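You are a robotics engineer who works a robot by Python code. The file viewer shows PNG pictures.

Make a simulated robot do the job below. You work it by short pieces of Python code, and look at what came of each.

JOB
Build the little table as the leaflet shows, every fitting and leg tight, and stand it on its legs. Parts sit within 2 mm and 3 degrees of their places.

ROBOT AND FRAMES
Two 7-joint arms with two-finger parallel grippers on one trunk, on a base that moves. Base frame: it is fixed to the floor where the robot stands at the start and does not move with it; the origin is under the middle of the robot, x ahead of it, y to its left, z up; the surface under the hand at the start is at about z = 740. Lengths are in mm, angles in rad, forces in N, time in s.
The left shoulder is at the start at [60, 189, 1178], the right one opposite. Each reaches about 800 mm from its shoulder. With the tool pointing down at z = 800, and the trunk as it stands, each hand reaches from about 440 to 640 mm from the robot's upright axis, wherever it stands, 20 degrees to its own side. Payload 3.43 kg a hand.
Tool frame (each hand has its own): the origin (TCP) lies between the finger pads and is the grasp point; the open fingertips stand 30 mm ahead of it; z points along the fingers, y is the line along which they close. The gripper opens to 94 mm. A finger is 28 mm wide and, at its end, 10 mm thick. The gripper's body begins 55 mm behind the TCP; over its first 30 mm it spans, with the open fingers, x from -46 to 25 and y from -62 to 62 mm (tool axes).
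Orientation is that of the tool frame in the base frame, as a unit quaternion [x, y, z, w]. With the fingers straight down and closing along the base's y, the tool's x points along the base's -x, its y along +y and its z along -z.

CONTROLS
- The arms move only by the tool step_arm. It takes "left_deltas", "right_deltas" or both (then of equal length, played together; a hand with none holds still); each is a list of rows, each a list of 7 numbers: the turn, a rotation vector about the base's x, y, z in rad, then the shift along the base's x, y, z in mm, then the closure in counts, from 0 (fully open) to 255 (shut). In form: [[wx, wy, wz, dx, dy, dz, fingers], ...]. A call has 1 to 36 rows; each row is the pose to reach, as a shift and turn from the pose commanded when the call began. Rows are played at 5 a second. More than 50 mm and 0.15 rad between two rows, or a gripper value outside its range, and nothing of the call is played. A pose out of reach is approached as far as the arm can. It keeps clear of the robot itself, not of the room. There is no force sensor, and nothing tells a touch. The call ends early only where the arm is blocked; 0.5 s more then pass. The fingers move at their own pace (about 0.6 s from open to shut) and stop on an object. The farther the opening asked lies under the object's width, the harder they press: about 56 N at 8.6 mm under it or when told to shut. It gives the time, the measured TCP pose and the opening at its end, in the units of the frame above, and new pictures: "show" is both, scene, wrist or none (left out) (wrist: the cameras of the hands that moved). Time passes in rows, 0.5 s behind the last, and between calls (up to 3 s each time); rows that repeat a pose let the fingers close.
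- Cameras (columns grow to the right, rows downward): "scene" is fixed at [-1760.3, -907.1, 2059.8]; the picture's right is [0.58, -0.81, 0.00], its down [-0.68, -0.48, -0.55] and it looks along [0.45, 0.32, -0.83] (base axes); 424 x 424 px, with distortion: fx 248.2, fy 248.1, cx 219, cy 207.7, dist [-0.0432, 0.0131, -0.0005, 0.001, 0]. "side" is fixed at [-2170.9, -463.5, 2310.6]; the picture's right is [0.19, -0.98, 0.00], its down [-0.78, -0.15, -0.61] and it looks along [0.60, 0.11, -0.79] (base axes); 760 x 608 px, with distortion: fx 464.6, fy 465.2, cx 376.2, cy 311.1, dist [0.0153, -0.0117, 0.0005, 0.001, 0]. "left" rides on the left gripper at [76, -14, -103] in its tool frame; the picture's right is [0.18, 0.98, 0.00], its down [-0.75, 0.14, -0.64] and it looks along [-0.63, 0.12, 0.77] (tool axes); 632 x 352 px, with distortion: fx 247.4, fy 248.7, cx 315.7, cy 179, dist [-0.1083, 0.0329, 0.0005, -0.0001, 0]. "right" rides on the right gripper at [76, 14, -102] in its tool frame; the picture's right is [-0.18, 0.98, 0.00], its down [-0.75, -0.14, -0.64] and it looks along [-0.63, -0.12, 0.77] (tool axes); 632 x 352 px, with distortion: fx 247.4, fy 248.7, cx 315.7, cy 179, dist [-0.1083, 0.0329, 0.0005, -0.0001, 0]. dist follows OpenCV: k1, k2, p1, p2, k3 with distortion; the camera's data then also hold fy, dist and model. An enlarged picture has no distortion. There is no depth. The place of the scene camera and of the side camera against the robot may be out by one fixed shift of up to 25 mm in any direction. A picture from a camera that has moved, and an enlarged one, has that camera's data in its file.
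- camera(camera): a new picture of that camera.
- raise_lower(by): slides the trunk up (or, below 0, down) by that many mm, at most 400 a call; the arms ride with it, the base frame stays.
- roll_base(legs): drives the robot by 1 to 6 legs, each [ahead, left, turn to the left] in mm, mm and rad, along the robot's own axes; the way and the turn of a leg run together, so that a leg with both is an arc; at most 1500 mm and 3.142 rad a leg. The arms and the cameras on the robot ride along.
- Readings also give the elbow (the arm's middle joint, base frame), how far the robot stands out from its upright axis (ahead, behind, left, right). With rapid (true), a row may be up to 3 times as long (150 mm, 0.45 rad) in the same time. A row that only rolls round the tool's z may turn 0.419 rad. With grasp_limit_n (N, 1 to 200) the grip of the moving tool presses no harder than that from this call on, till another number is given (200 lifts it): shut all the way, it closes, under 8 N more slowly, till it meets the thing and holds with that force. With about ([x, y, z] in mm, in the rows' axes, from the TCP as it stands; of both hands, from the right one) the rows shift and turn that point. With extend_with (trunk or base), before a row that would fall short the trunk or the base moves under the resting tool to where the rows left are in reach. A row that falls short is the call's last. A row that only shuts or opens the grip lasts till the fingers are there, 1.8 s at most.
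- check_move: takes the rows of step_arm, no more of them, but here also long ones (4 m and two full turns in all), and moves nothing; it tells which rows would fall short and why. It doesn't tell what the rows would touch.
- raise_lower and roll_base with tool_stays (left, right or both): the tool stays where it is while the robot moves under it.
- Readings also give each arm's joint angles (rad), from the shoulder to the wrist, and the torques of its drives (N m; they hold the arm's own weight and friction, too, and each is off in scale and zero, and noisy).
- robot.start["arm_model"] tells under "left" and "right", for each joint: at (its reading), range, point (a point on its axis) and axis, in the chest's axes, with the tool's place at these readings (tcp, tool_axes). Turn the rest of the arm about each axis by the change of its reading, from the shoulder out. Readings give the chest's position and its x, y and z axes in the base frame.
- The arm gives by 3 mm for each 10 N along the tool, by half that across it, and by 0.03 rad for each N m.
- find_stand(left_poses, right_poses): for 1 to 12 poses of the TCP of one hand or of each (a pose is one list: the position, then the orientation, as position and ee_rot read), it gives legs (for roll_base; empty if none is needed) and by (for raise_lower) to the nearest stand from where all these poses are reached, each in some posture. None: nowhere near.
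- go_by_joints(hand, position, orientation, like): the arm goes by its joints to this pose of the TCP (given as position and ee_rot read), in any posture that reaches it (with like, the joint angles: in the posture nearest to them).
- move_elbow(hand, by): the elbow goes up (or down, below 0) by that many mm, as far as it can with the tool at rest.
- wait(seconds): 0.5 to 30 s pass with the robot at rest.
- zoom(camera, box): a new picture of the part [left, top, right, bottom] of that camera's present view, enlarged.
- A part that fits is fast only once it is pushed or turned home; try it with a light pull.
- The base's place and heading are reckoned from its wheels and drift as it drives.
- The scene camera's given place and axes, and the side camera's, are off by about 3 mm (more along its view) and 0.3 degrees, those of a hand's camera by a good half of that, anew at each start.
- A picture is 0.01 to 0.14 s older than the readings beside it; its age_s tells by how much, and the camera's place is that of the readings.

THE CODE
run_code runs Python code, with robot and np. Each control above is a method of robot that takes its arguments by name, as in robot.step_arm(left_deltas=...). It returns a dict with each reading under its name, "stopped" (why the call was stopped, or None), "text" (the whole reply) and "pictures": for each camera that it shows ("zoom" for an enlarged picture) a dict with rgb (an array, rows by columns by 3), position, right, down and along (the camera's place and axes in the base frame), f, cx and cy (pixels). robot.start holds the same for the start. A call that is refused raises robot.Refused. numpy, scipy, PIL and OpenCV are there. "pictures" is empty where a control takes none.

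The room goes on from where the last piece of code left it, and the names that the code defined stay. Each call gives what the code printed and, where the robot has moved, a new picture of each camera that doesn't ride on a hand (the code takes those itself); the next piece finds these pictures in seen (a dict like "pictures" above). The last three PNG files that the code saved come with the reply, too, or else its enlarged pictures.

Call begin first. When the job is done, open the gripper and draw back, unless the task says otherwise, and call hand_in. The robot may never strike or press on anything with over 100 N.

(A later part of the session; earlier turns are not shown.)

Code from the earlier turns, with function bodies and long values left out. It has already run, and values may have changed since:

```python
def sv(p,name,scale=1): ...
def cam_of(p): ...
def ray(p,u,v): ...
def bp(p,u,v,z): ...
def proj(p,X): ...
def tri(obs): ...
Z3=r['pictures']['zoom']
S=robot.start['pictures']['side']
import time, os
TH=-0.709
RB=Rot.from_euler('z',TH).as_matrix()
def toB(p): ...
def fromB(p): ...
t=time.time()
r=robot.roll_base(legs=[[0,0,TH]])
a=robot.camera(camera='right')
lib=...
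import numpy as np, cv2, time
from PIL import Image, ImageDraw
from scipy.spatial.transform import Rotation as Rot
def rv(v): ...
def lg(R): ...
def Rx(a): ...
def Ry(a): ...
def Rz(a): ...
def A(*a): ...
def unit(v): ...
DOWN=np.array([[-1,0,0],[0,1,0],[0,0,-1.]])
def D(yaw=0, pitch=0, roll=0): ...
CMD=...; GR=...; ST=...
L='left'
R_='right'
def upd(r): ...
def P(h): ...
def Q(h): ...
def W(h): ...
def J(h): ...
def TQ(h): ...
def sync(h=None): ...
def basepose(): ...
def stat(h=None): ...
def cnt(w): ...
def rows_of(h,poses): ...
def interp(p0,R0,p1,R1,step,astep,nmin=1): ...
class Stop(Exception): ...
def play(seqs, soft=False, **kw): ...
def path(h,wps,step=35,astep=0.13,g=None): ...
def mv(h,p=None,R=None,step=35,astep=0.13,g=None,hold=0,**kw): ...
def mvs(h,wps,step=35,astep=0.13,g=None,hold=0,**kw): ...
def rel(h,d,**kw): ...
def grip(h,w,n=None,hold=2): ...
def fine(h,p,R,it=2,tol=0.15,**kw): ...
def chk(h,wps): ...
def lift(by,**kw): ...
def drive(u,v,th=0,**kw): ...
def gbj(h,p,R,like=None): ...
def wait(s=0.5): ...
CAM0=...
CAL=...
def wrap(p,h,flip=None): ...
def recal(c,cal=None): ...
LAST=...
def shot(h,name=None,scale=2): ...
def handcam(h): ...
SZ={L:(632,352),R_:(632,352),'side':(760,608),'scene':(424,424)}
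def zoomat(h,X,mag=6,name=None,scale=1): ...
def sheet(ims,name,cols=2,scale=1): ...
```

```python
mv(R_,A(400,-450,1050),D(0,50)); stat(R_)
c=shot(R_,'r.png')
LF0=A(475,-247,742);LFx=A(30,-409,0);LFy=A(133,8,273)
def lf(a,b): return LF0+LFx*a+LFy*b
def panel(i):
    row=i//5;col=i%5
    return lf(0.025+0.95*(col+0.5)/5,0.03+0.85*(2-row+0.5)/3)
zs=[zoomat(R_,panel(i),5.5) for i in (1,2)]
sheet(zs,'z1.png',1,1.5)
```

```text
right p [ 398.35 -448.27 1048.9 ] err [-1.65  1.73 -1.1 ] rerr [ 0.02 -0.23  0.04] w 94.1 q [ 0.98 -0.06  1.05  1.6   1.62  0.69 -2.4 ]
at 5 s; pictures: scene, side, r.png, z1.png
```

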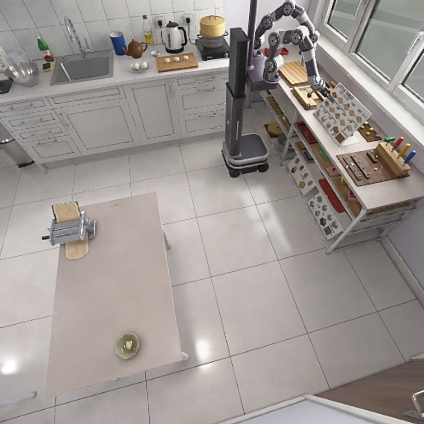

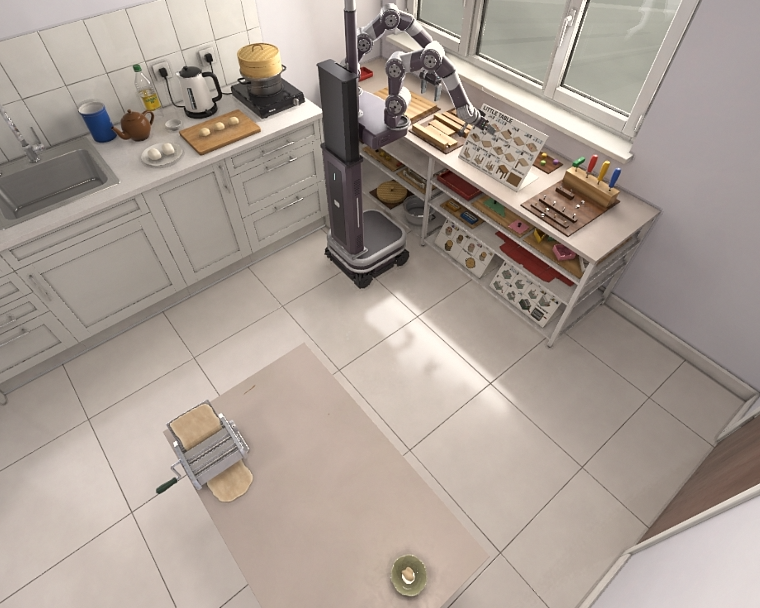

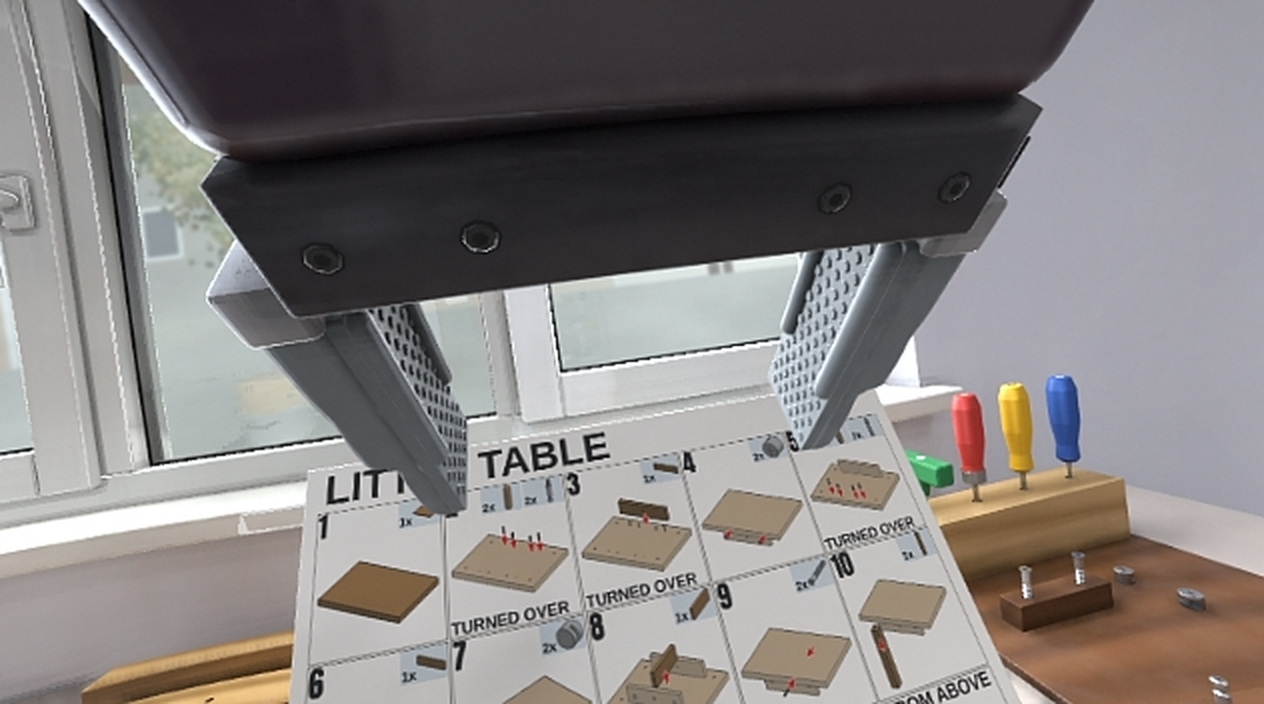

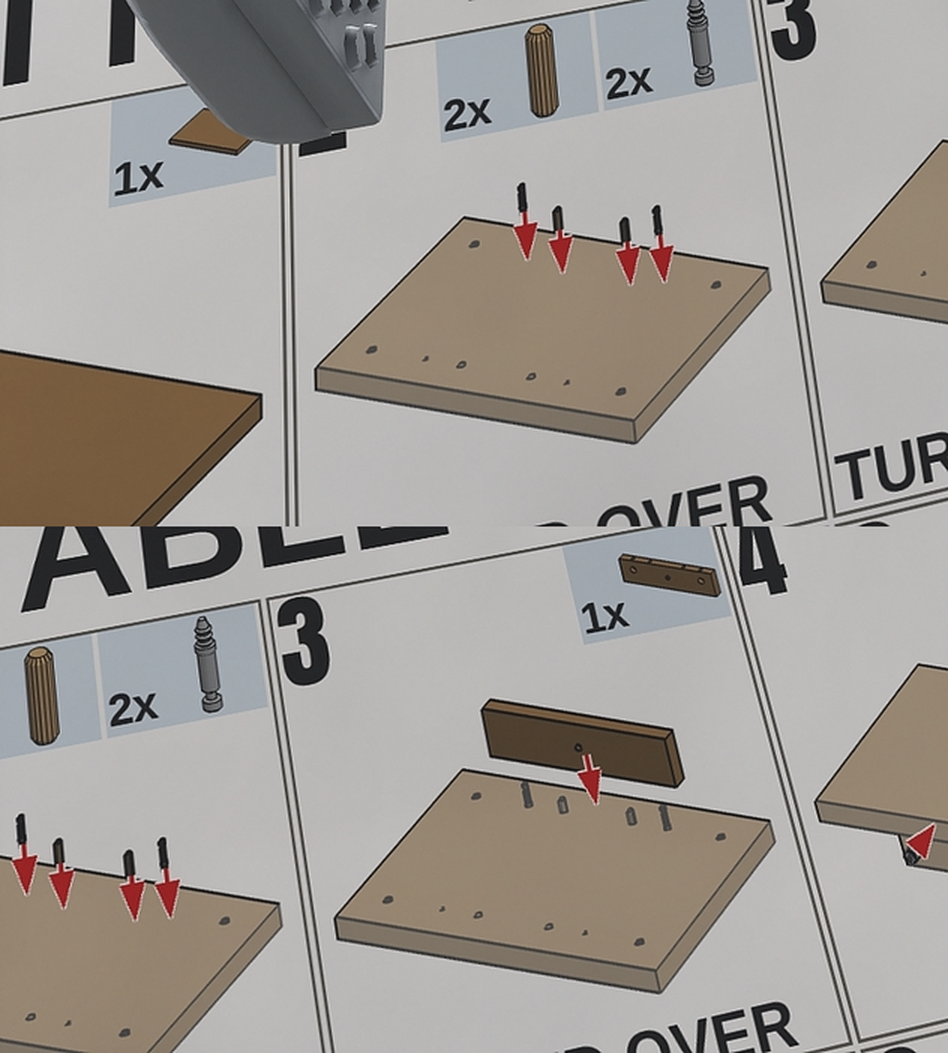

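```python
mv(R_,A(440,-460,990),D(0,40)); stat(R_)
zs=[zoomat(R_,panel(i),4.8) for i in (3,4)]
mv(R_,A(420,-400,930),D(0,40)); stat(R_)
zs+=[zoomat(R_,panel(i),4) for i in (5,6,7)]
mv(R_,A(430,-520,930),D(0,40)); stat(R_)
zs+=[zoomat(R_,panel(i),4) for i in (8,9)]
mv(R_,A(400,-450,900),D(0,28)); stat(R_)
zs+=[zoomat(R_,panel(i),4) for i in (10,11,12,13)]
sheet(zs[:4],'z1.png',2,1.3);sheet(zs[4:8],'z2.png',2,1.3);sheet(zs[8:],'z3.png',2,1.2)
```

```text
right p [ 439.94 -458.97  992.2 ] err [-0.06  1.03  2.2 ] rerr [-0.09 -0.19 -0.02] w 94.1 q [ 0.85  0.22  0.95  1.43  1.52  0.5  -2.22]
right p [ 420.4  -399.32  932.8 ] err [0.4  0.68 2.8 ] rerr [-0.09 -0.19 -0.02] w 94.1 q [ 0.76  0.09  1.31  1.38  1.93  0.49 -2.59]
right p [ 430.86 -519.33  931.3 ] err [0.86 0.67 1.3 ] rerr [-0.09 -0.19 -0.02] w 94.1 q [ 0.97  0.5   0.93  1.2   1.46  0.56 -2.27]
right p [ 399.32 -447.7   901.2 ] err [-0.68  2.3   1.2 ] rerr [-0.04 -0.12  0.34] w 94.1 q [ 0.84  0.36  1.04  1.36  1.47  0.36 -2.23]
at 10 s; pictures: scene, side, z1.png, z2.png, z3.png
```

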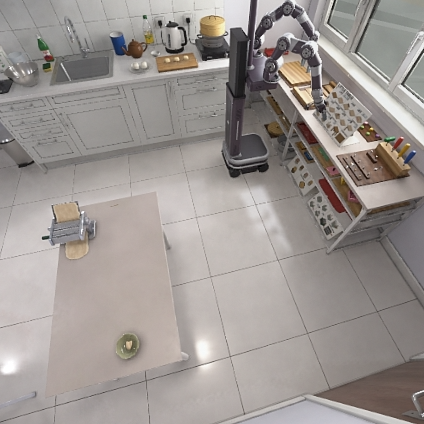

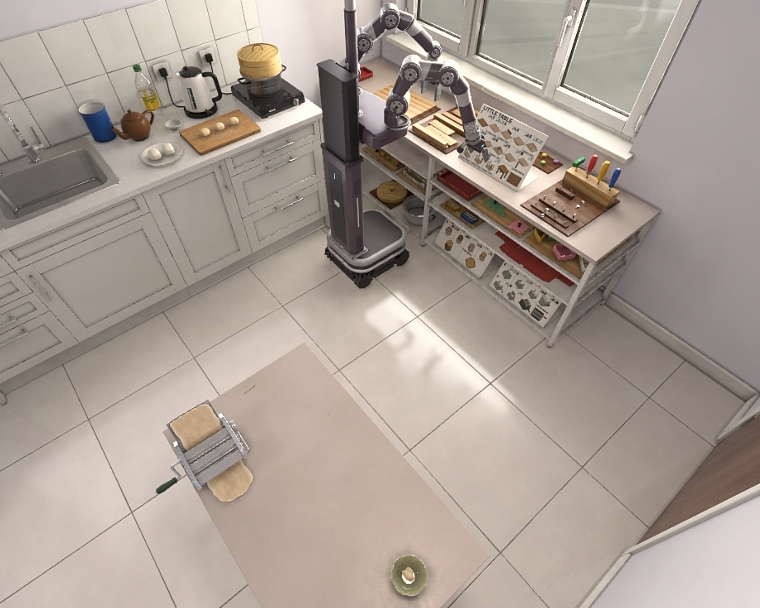

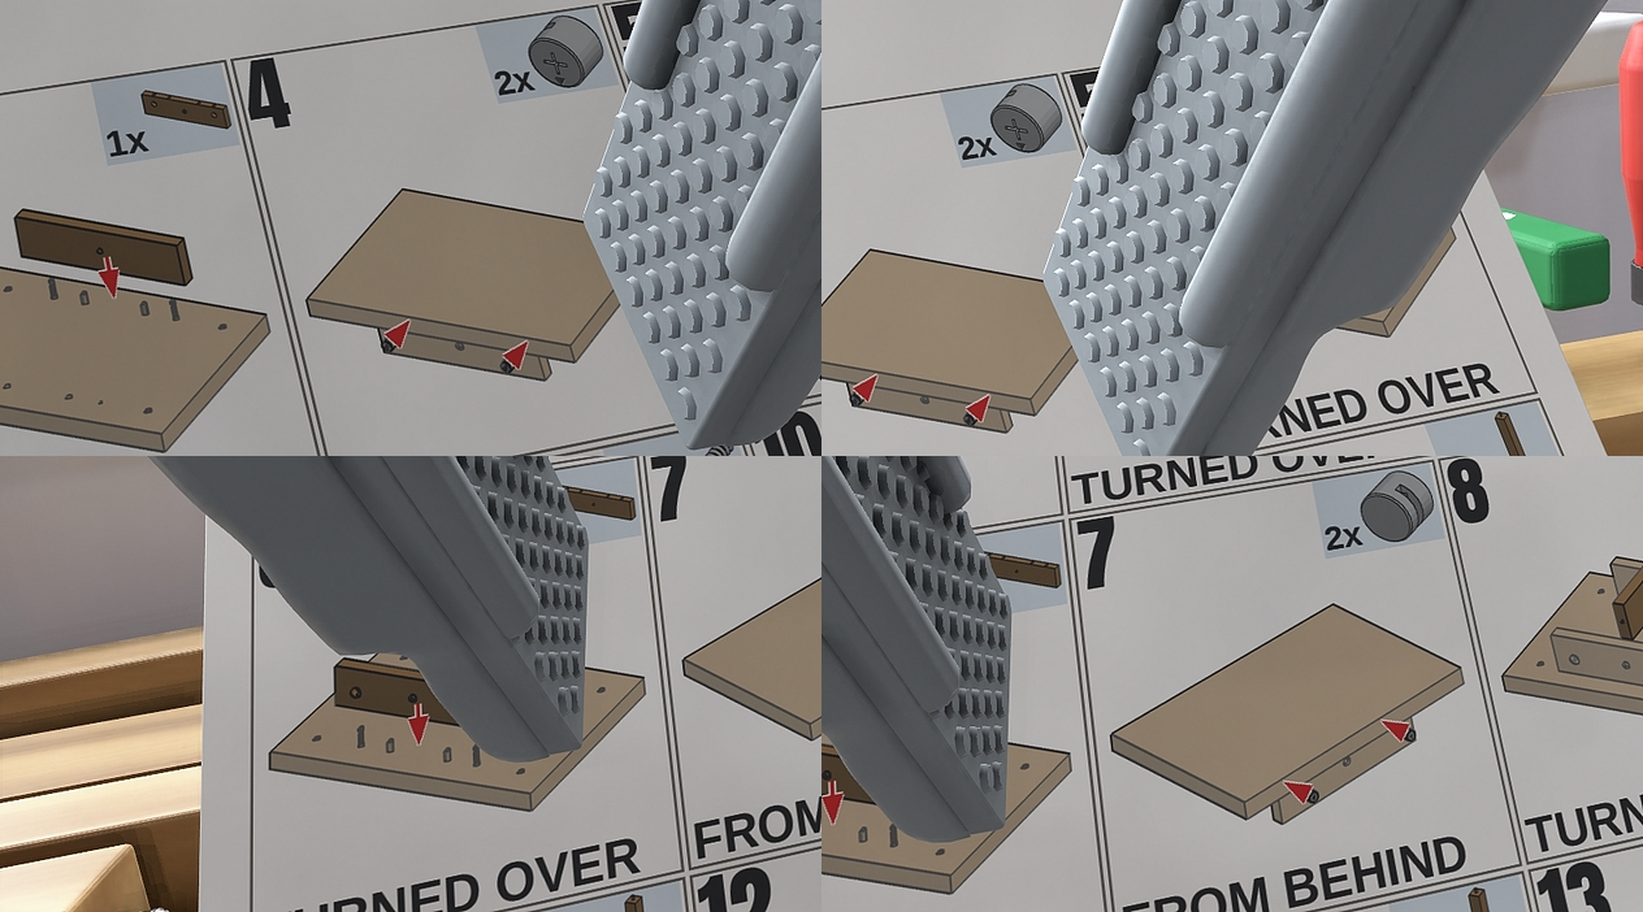

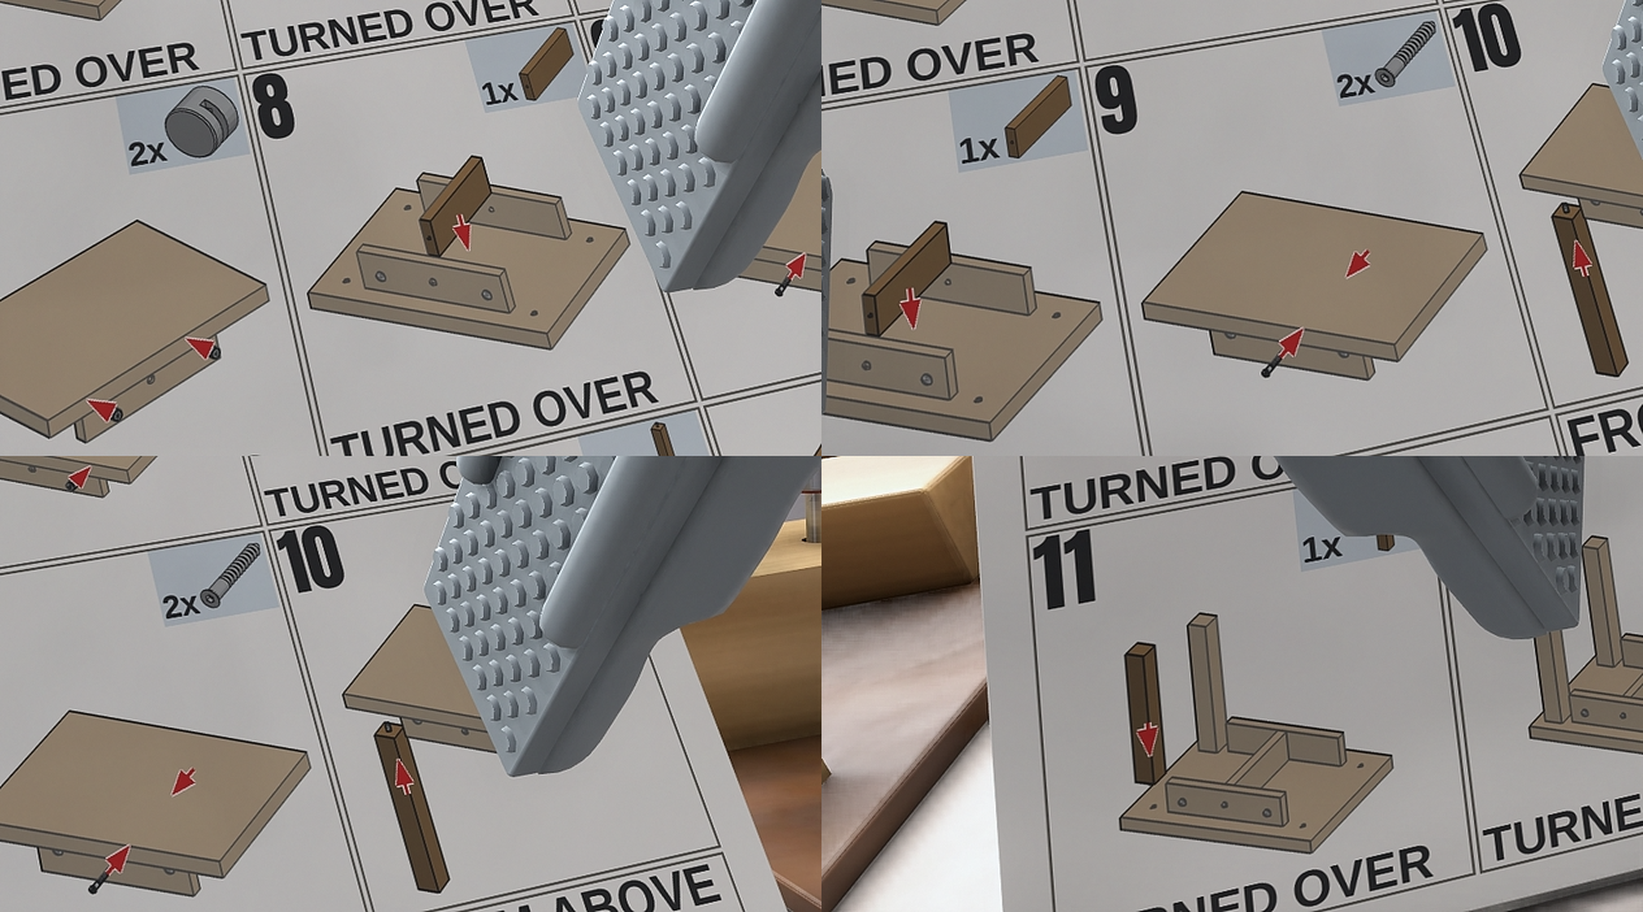

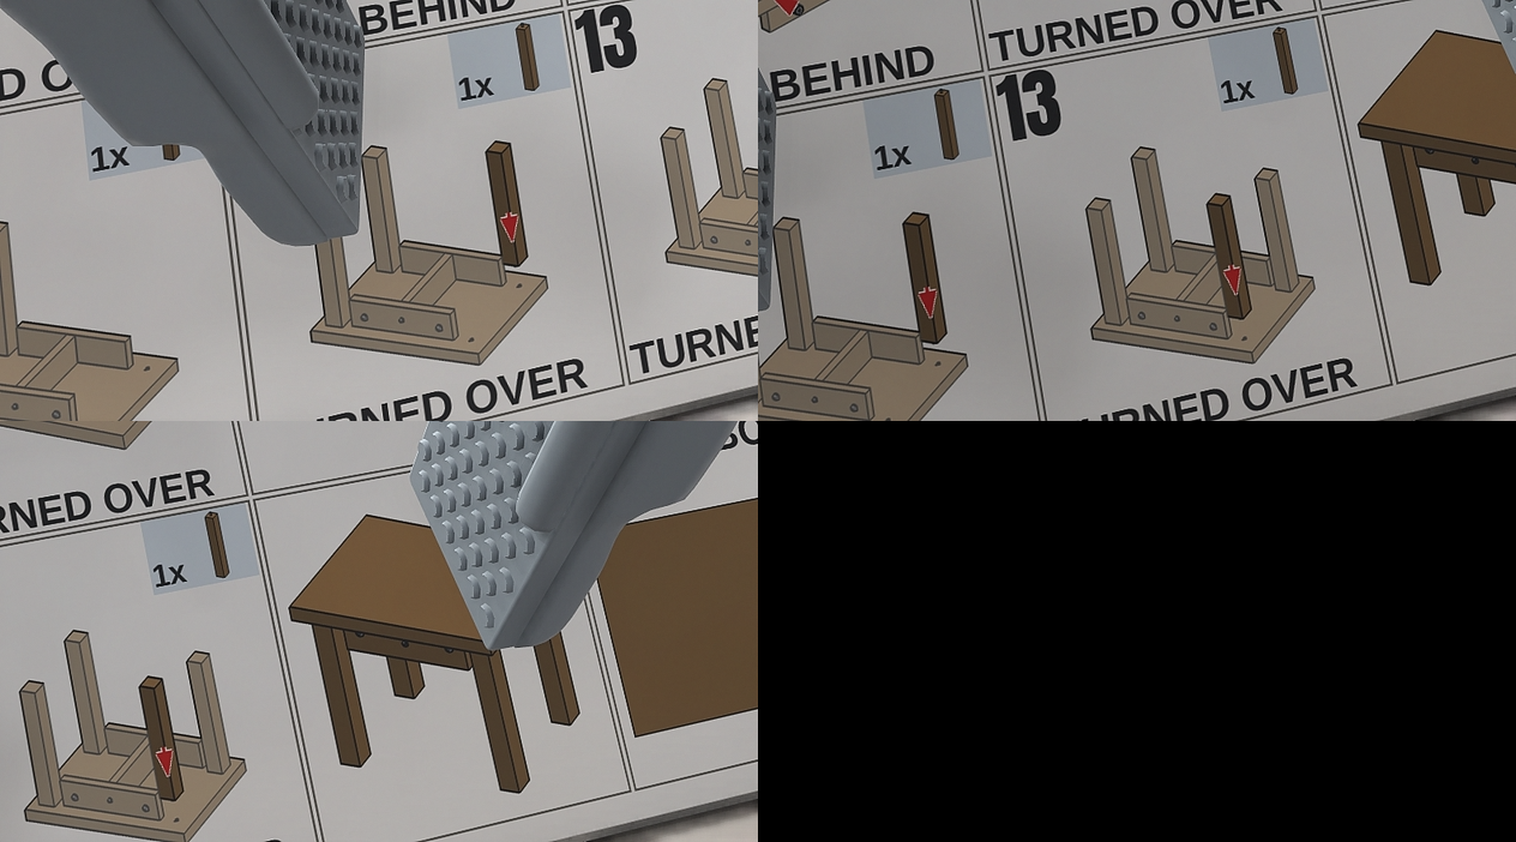

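```python
mvs(R_,[(A(380,-400,1050),D(0,10))])
mv(L,A(480,330,1050),D(0,0))
mv(R_,A(540,-30,1000),D(0,0)); stat()
c=shot(R_,'r.png')
c2=shot(L,'l.png')
lib2=r'''
def ortho(c,z,u0,u1,v0,v1,res=0.5,grid=50,name=None,marks=()):
    # picture: up = +u, left = +v
    us=np.arange(u1,u0,-res);vs=np.arange(v1,v0,-res)
    U,V=np.meshgrid(us,vs,indexing='ij');X=np.stack([U.ravel(),V.ravel(),np.full(U.size,z)],1)
    p=proj(c,X).reshape(len(us),len(vs),2).astype(np.float32)
    im=cv2.remap(c['rgb'],p[...,0],p[...,1],cv2.INTER_CUBIC)
    if grid:
        I=Image.fromarray(im);d=ImageDraw.Draw(I)
        for u in np.arange(np.ceil(u0/grid)*grid,u1,grid):
            d.text((2,(u1-u)/res-10),str(int(u)),fill=(0,0,255))
            for v in np.arange(np.ceil(v0/grid)*grid,v1,grid):
                x=(v1-v)/res;y=(u1-u)/res;d.line([x-4,y,x+4,y],fill=(0,0,255));d.line([x,y-4,x,y+4],fill=(0,0,255))
        for v in np.arange(np.ceil(v0/grid)*grid,v1,grid): d.text(((v1-v)/res+2,2),str(int(v)),fill=(0,0,255))
        for m in marks:
            x=(v1-m[1])/res;y=(u1-m[0])/res;d.line([x-5,y-5,x+5,y+5],fill=(255,0,0));d.line([x-5,y+5,x+5,y-5],fill=(255,0,0))
        im=np.array(I)
    if name: sv(dict(rgb=im),name)
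    return im
'''
exec(lib2);open('lib.py','a').write(lib2)
```

```text
left p [ 479.83  333.6  1050.3 ] err [-0.17  3.6   0.3 ] rerr [ 0.12 -0.32  0.27] w 94.2 q [ 0.31  0.53  0.23  1.52  0.    0.85 -0.32]
right p [538.57 -28.39 999.7 ] err [-1.43  1.61 -0.3 ] rerr [-0.14 -0.29 -0.13] w 94.1 q [-0.31  0.88  0.01  1.37 -0.01  0.87  0.33]
base [2.42 1.94 0.02] chest z 1177.0 t 19.2
at 19 s; pictures: scene, side, r.png, l.png
```

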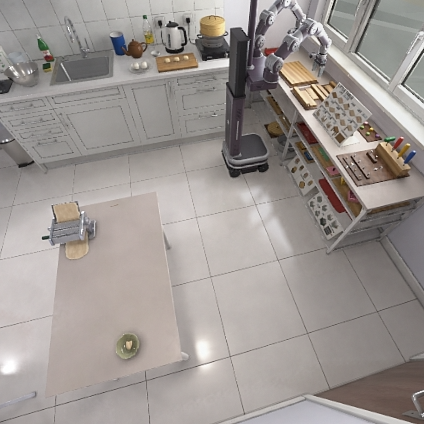

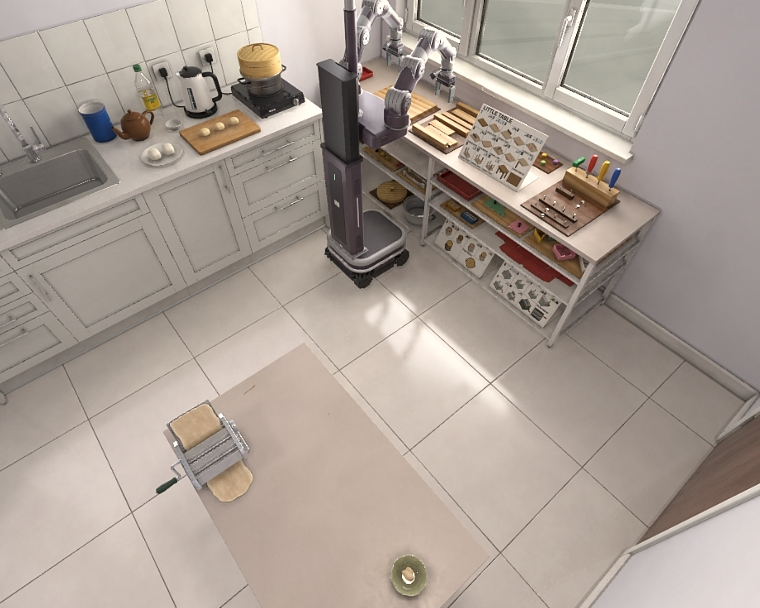

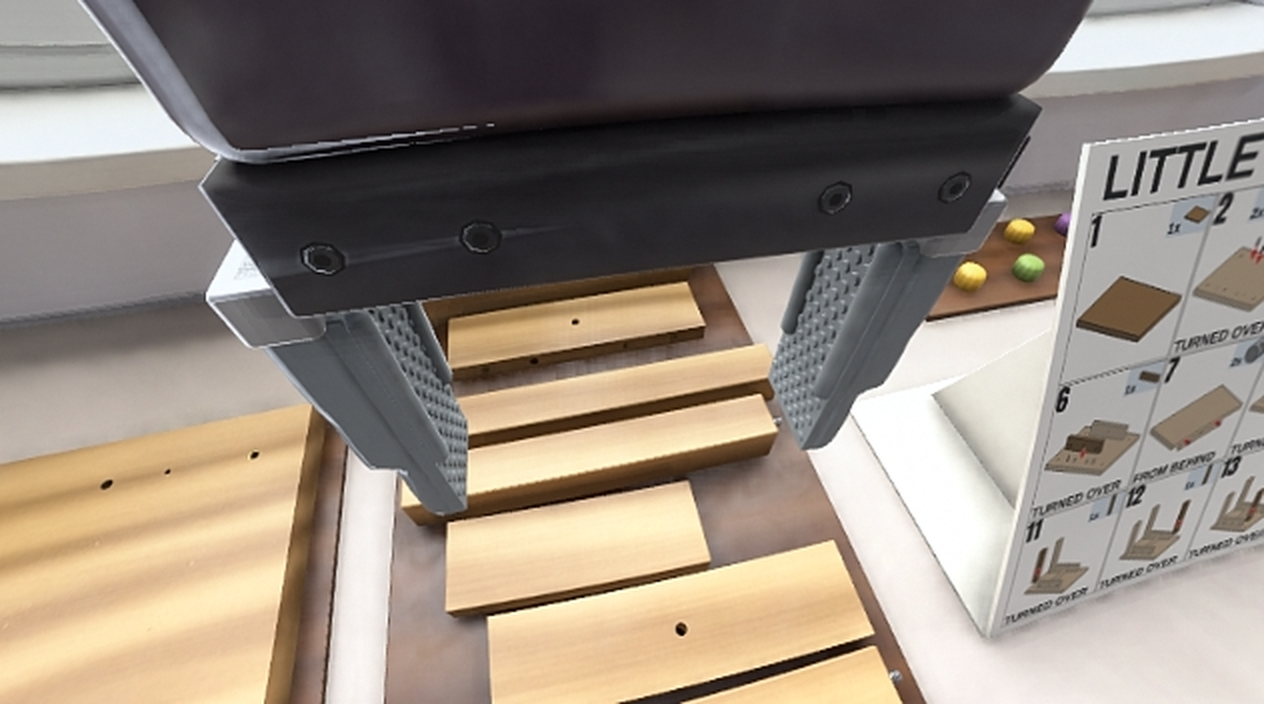

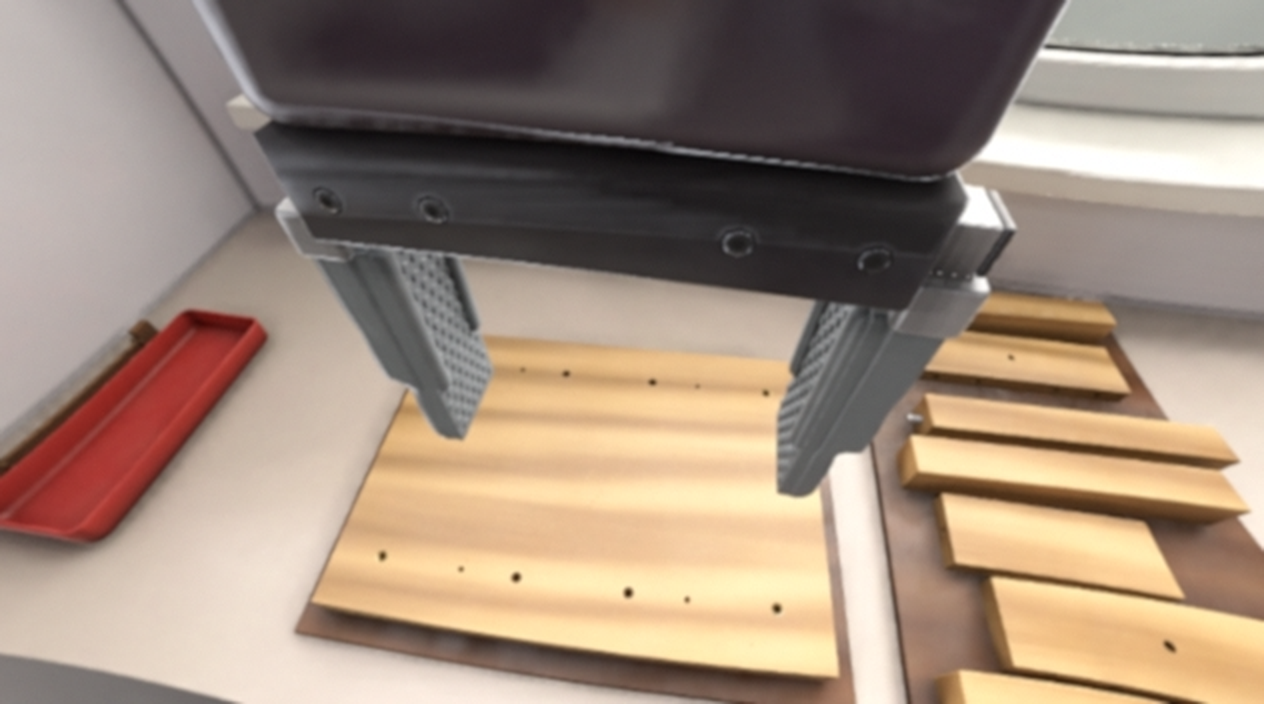

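```python
for a,b in [((254,455),(766,393)),((167,472),(697,386)),((107,484),(652,382)),((575,322),(1011,357)),((681,629),(1170,646))]:
    print(tri([(c,a[0]/2,a[1]/2),(c2,b[0]/2,b[1]/2)]))
ortho(c2,770,380,860,150,850,0.7,name='o1.png');
ortho(c,765,430,930,-220,200,0.6,name='o2.png');
```

```text
(array([680.79, 241.54, 773.16]), [1.98, 1.98])
(array([675.55, 305.69, 774.95]), [1.93, 1.93])
(array([672.27, 347.47, 775.36]), [1.63, 1.63])
(array([779.94, -20.08, 764.9 ]), [2.24, 2.24])
(array([515.6 , -53.23, 767.22]), [4.24, 4.24])
at 19 s; pictures: o1.png, o2.png
```

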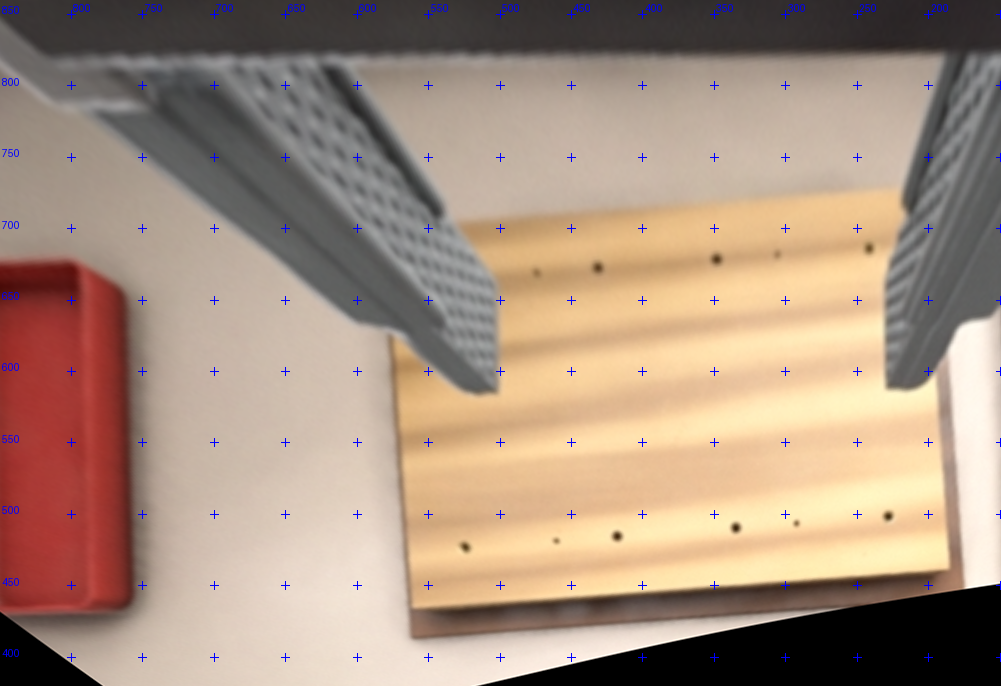

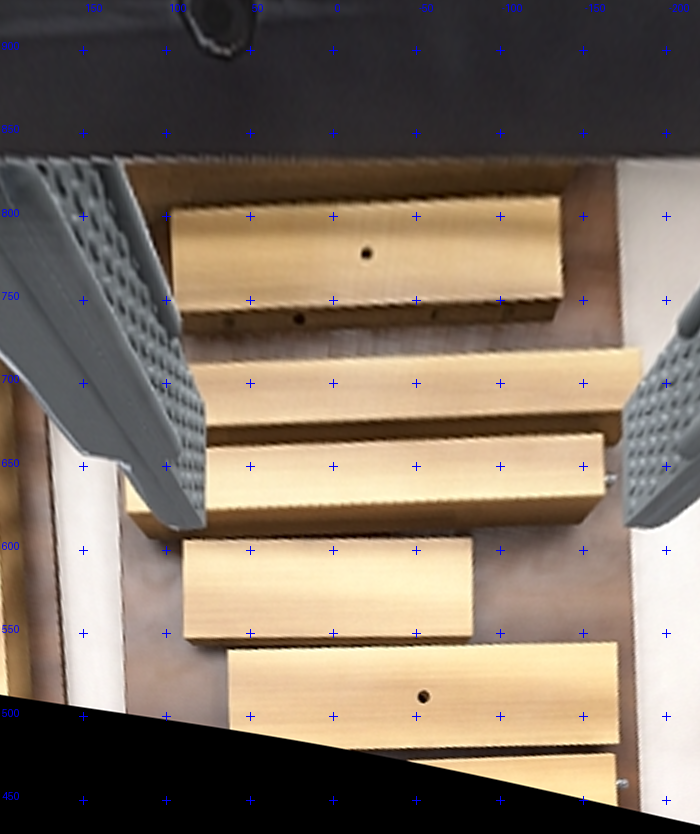

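```python
r=robot.zoom(camera='side',box=[280,165,450,301]); s1=wrap(r['pictures']['zoom'],'side'); sv(s1,'z1.png',1.2)
ortho(s1,200,-400,500,-450,500,1.2,grid=100,name='o1.png')
r=robot.zoom(camera='side',box=[220,20,420,180]); s2=wrap(r['pictures']['zoom'],'side'); sv(s2,'z2.png',1.2)
```

```text
at 19 s; pictures: z1.png, o1.png, z2.png
```

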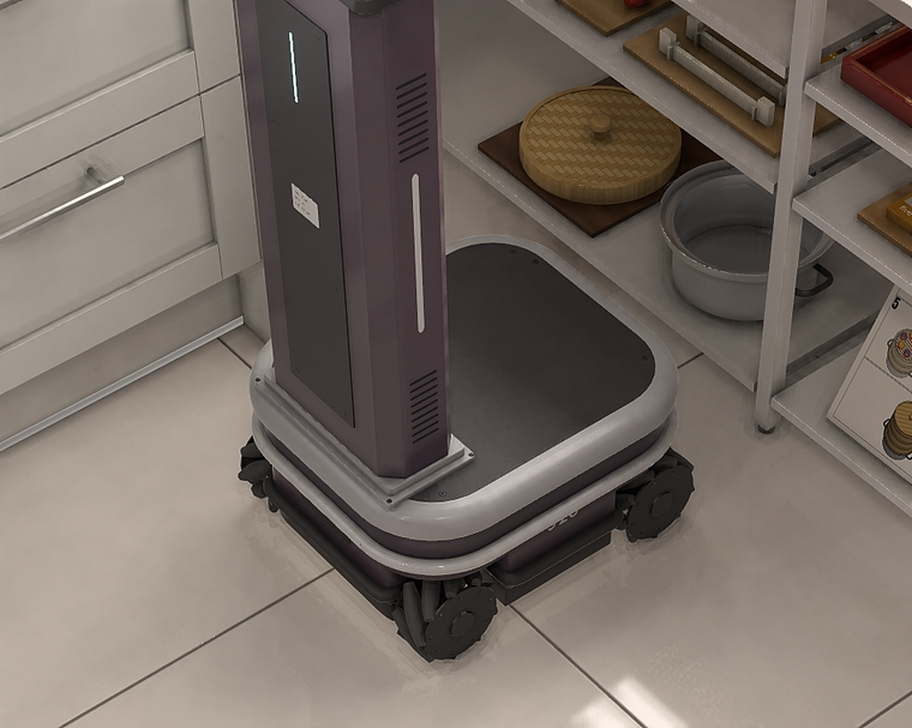

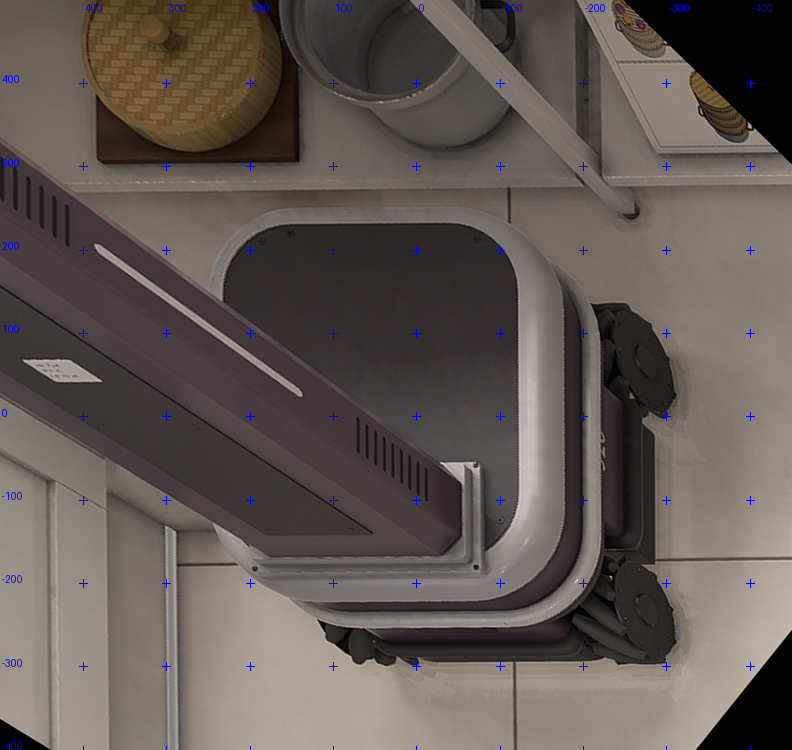

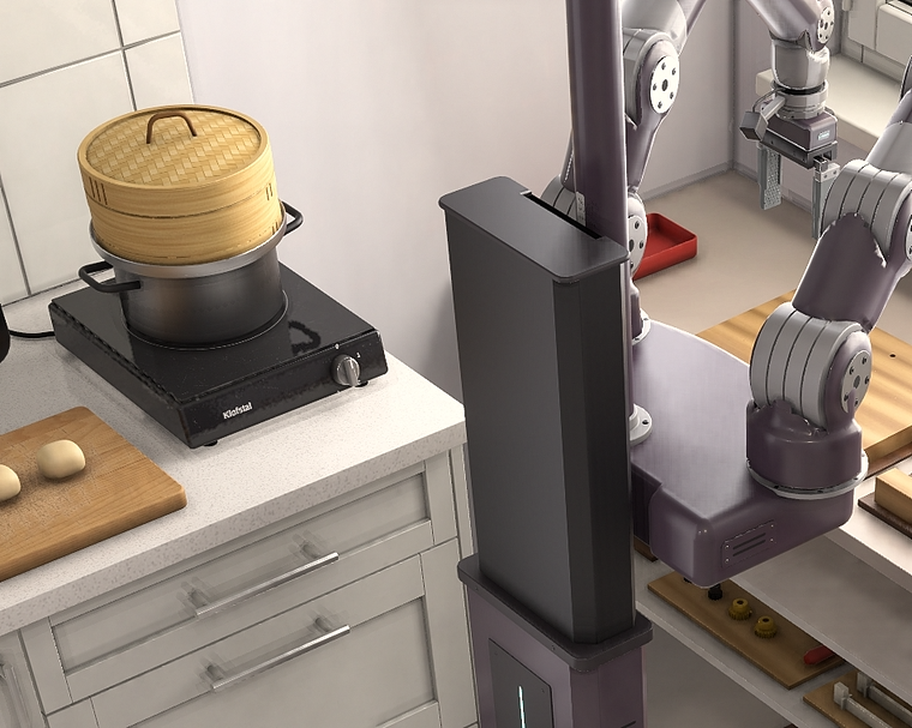

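```python
lib3=r'''
from scipy.optimize import least_squares
AM=robot.start['arm_model']
def fk_c(h,q):
    m=AM[h];R=np.eye(3);t=np.zeros(3);pts=[]
    for i in range(7):
        pt=A(m['point'][i]);pts.append(R@pt+t)
        Ri=rv(unit(m['axis'][i])*(q[i]-m['at'][i])); t=R@(pt-Ri@pt)+t; R=R@Ri
    return R@A(m['tcp'])+t,R@A(m['tool_axes']).T,pts
def chest():
    return RB.T@A(ST['chest position']),RB.T@A(ST['chest axes']).T
def fk(h,q,ch=None):
    c,C=ch or chest();p,R,pts=fk_c(h,q);return c+C@p,C@R,[c+C@x for x in pts]
def ik(h,p,R,q0=None,ch=None,mg=0.03):
    rg=A(AM[h]['range']);q0=np.clip(J(h) if q0 is None else A(q0),rg[:,0]+mg+1e-3,rg[:,1]-mg-1e-3)
    def f(q):
        a,B,_=fk(h,q,ch);return np.r_[a-p,200*lg(B@R.T),0.05*(q-q0)]
    s=least_squares(f,q0,bounds=(rg[:,0]+mg,rg[:,1]-mg),max_nfev=60)
    return s.x,float(np.linalg.norm(s.fun[:6]))
def CH(u,v,z,th=0): return (A(u,v,z),Rz(np.degrees(th)))
'''
exec(lib3);open('lib.py','a').write(lib3)
for h in (L,R_):
    p,R,_=fk(h,J(h));print(p-P(h),np.degrees(lg(R@Q(h).T)))
for zs in (1050,1178,1300,1400):
  for z in (800,900,1050):
    ok=[d for d in range(160,640,30) if ik(L,A(58+d,190,z),D(),[0,.5,.5,1.6,0,.5,0],CH(0,0,zs))[1]<1]
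    print(zs,z,(min(ok),max(ok)) if ok else None)
for zs in (950,1050,1178):
    ok=[d for d in range(160,800,40) if ik(L,A(58+d,190,800),D(0,90),[0,.5,.8,1.6,0,-1.3,0],CH(0,0,zs))[1]<1]
    print('horiz',zs,(min(ok),max(ok)) if ok else None)
```

```text
[-0.63  0.96 -1.16] [-0.09 -0.04 -0.11]
[-1.84  2.05  0.62] [-0.1   0.03  0.08]
1050 800 (160, 520)
1050 900 (160, 490)
1050 1050 None
1178 800 (160, 550)
1178 900 (160, 550)
1178 1050 (190, 460)
1300 800 (160, 490)
1300 900 (160, 550)
1300 1050 (160, 520)
1400 800 (160, 430)
1400 900 (160, 490)
1400 1050 (160, 550)
horiz 950 (320, 760)
horiz 1050 (360, 720)
horiz 1178 (320, 640)
at 19 s; pictures: none, as the robot has not moved
```

```python
mv(R_,A(430,-150,1000),D());mv(L,A(400,280,1000),D())
r=drive(95,125,0);stat()
mv(L,A(500,380,900),D());stat(L)
c=shot(L,'l.png')
z=zoomat(L,A(490,336,773),6,'z1.png')
print(z['f'],z['cx'],z['cy'],z['rgb'].shape)
```

```text
left p [498.11 401.84 997.9 ] err [0. 0. 0.] rerr [0. 0. 0.] w 94.2 q [ 0.25  0.32  0.42  1.88 -0.    0.52 -0.26]
right p [ 520.18  -29.68 1002.5 ] err [0. 0. 0.] rerr [0. 0. 0.] w 94.1 q [-0.09  0.46  0.2   1.95 -0.01  0.52  0.11]
base [ 89.95 127.22  -0.01] chest z 1177.1 t 23.8
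left p [495.5 378.  902.3] err [-4.5 -2.   2.3] rerr [ 0.04 -0.11  0.27] w 94.2 q [ 0.19  0.54  0.53  1.78 -0.    0.28 -0.18]
1340.4 60.299999999999955 -442.9 (351, 632, 3)
at 25 s; pictures: scene, side, l.png, z1.png
```

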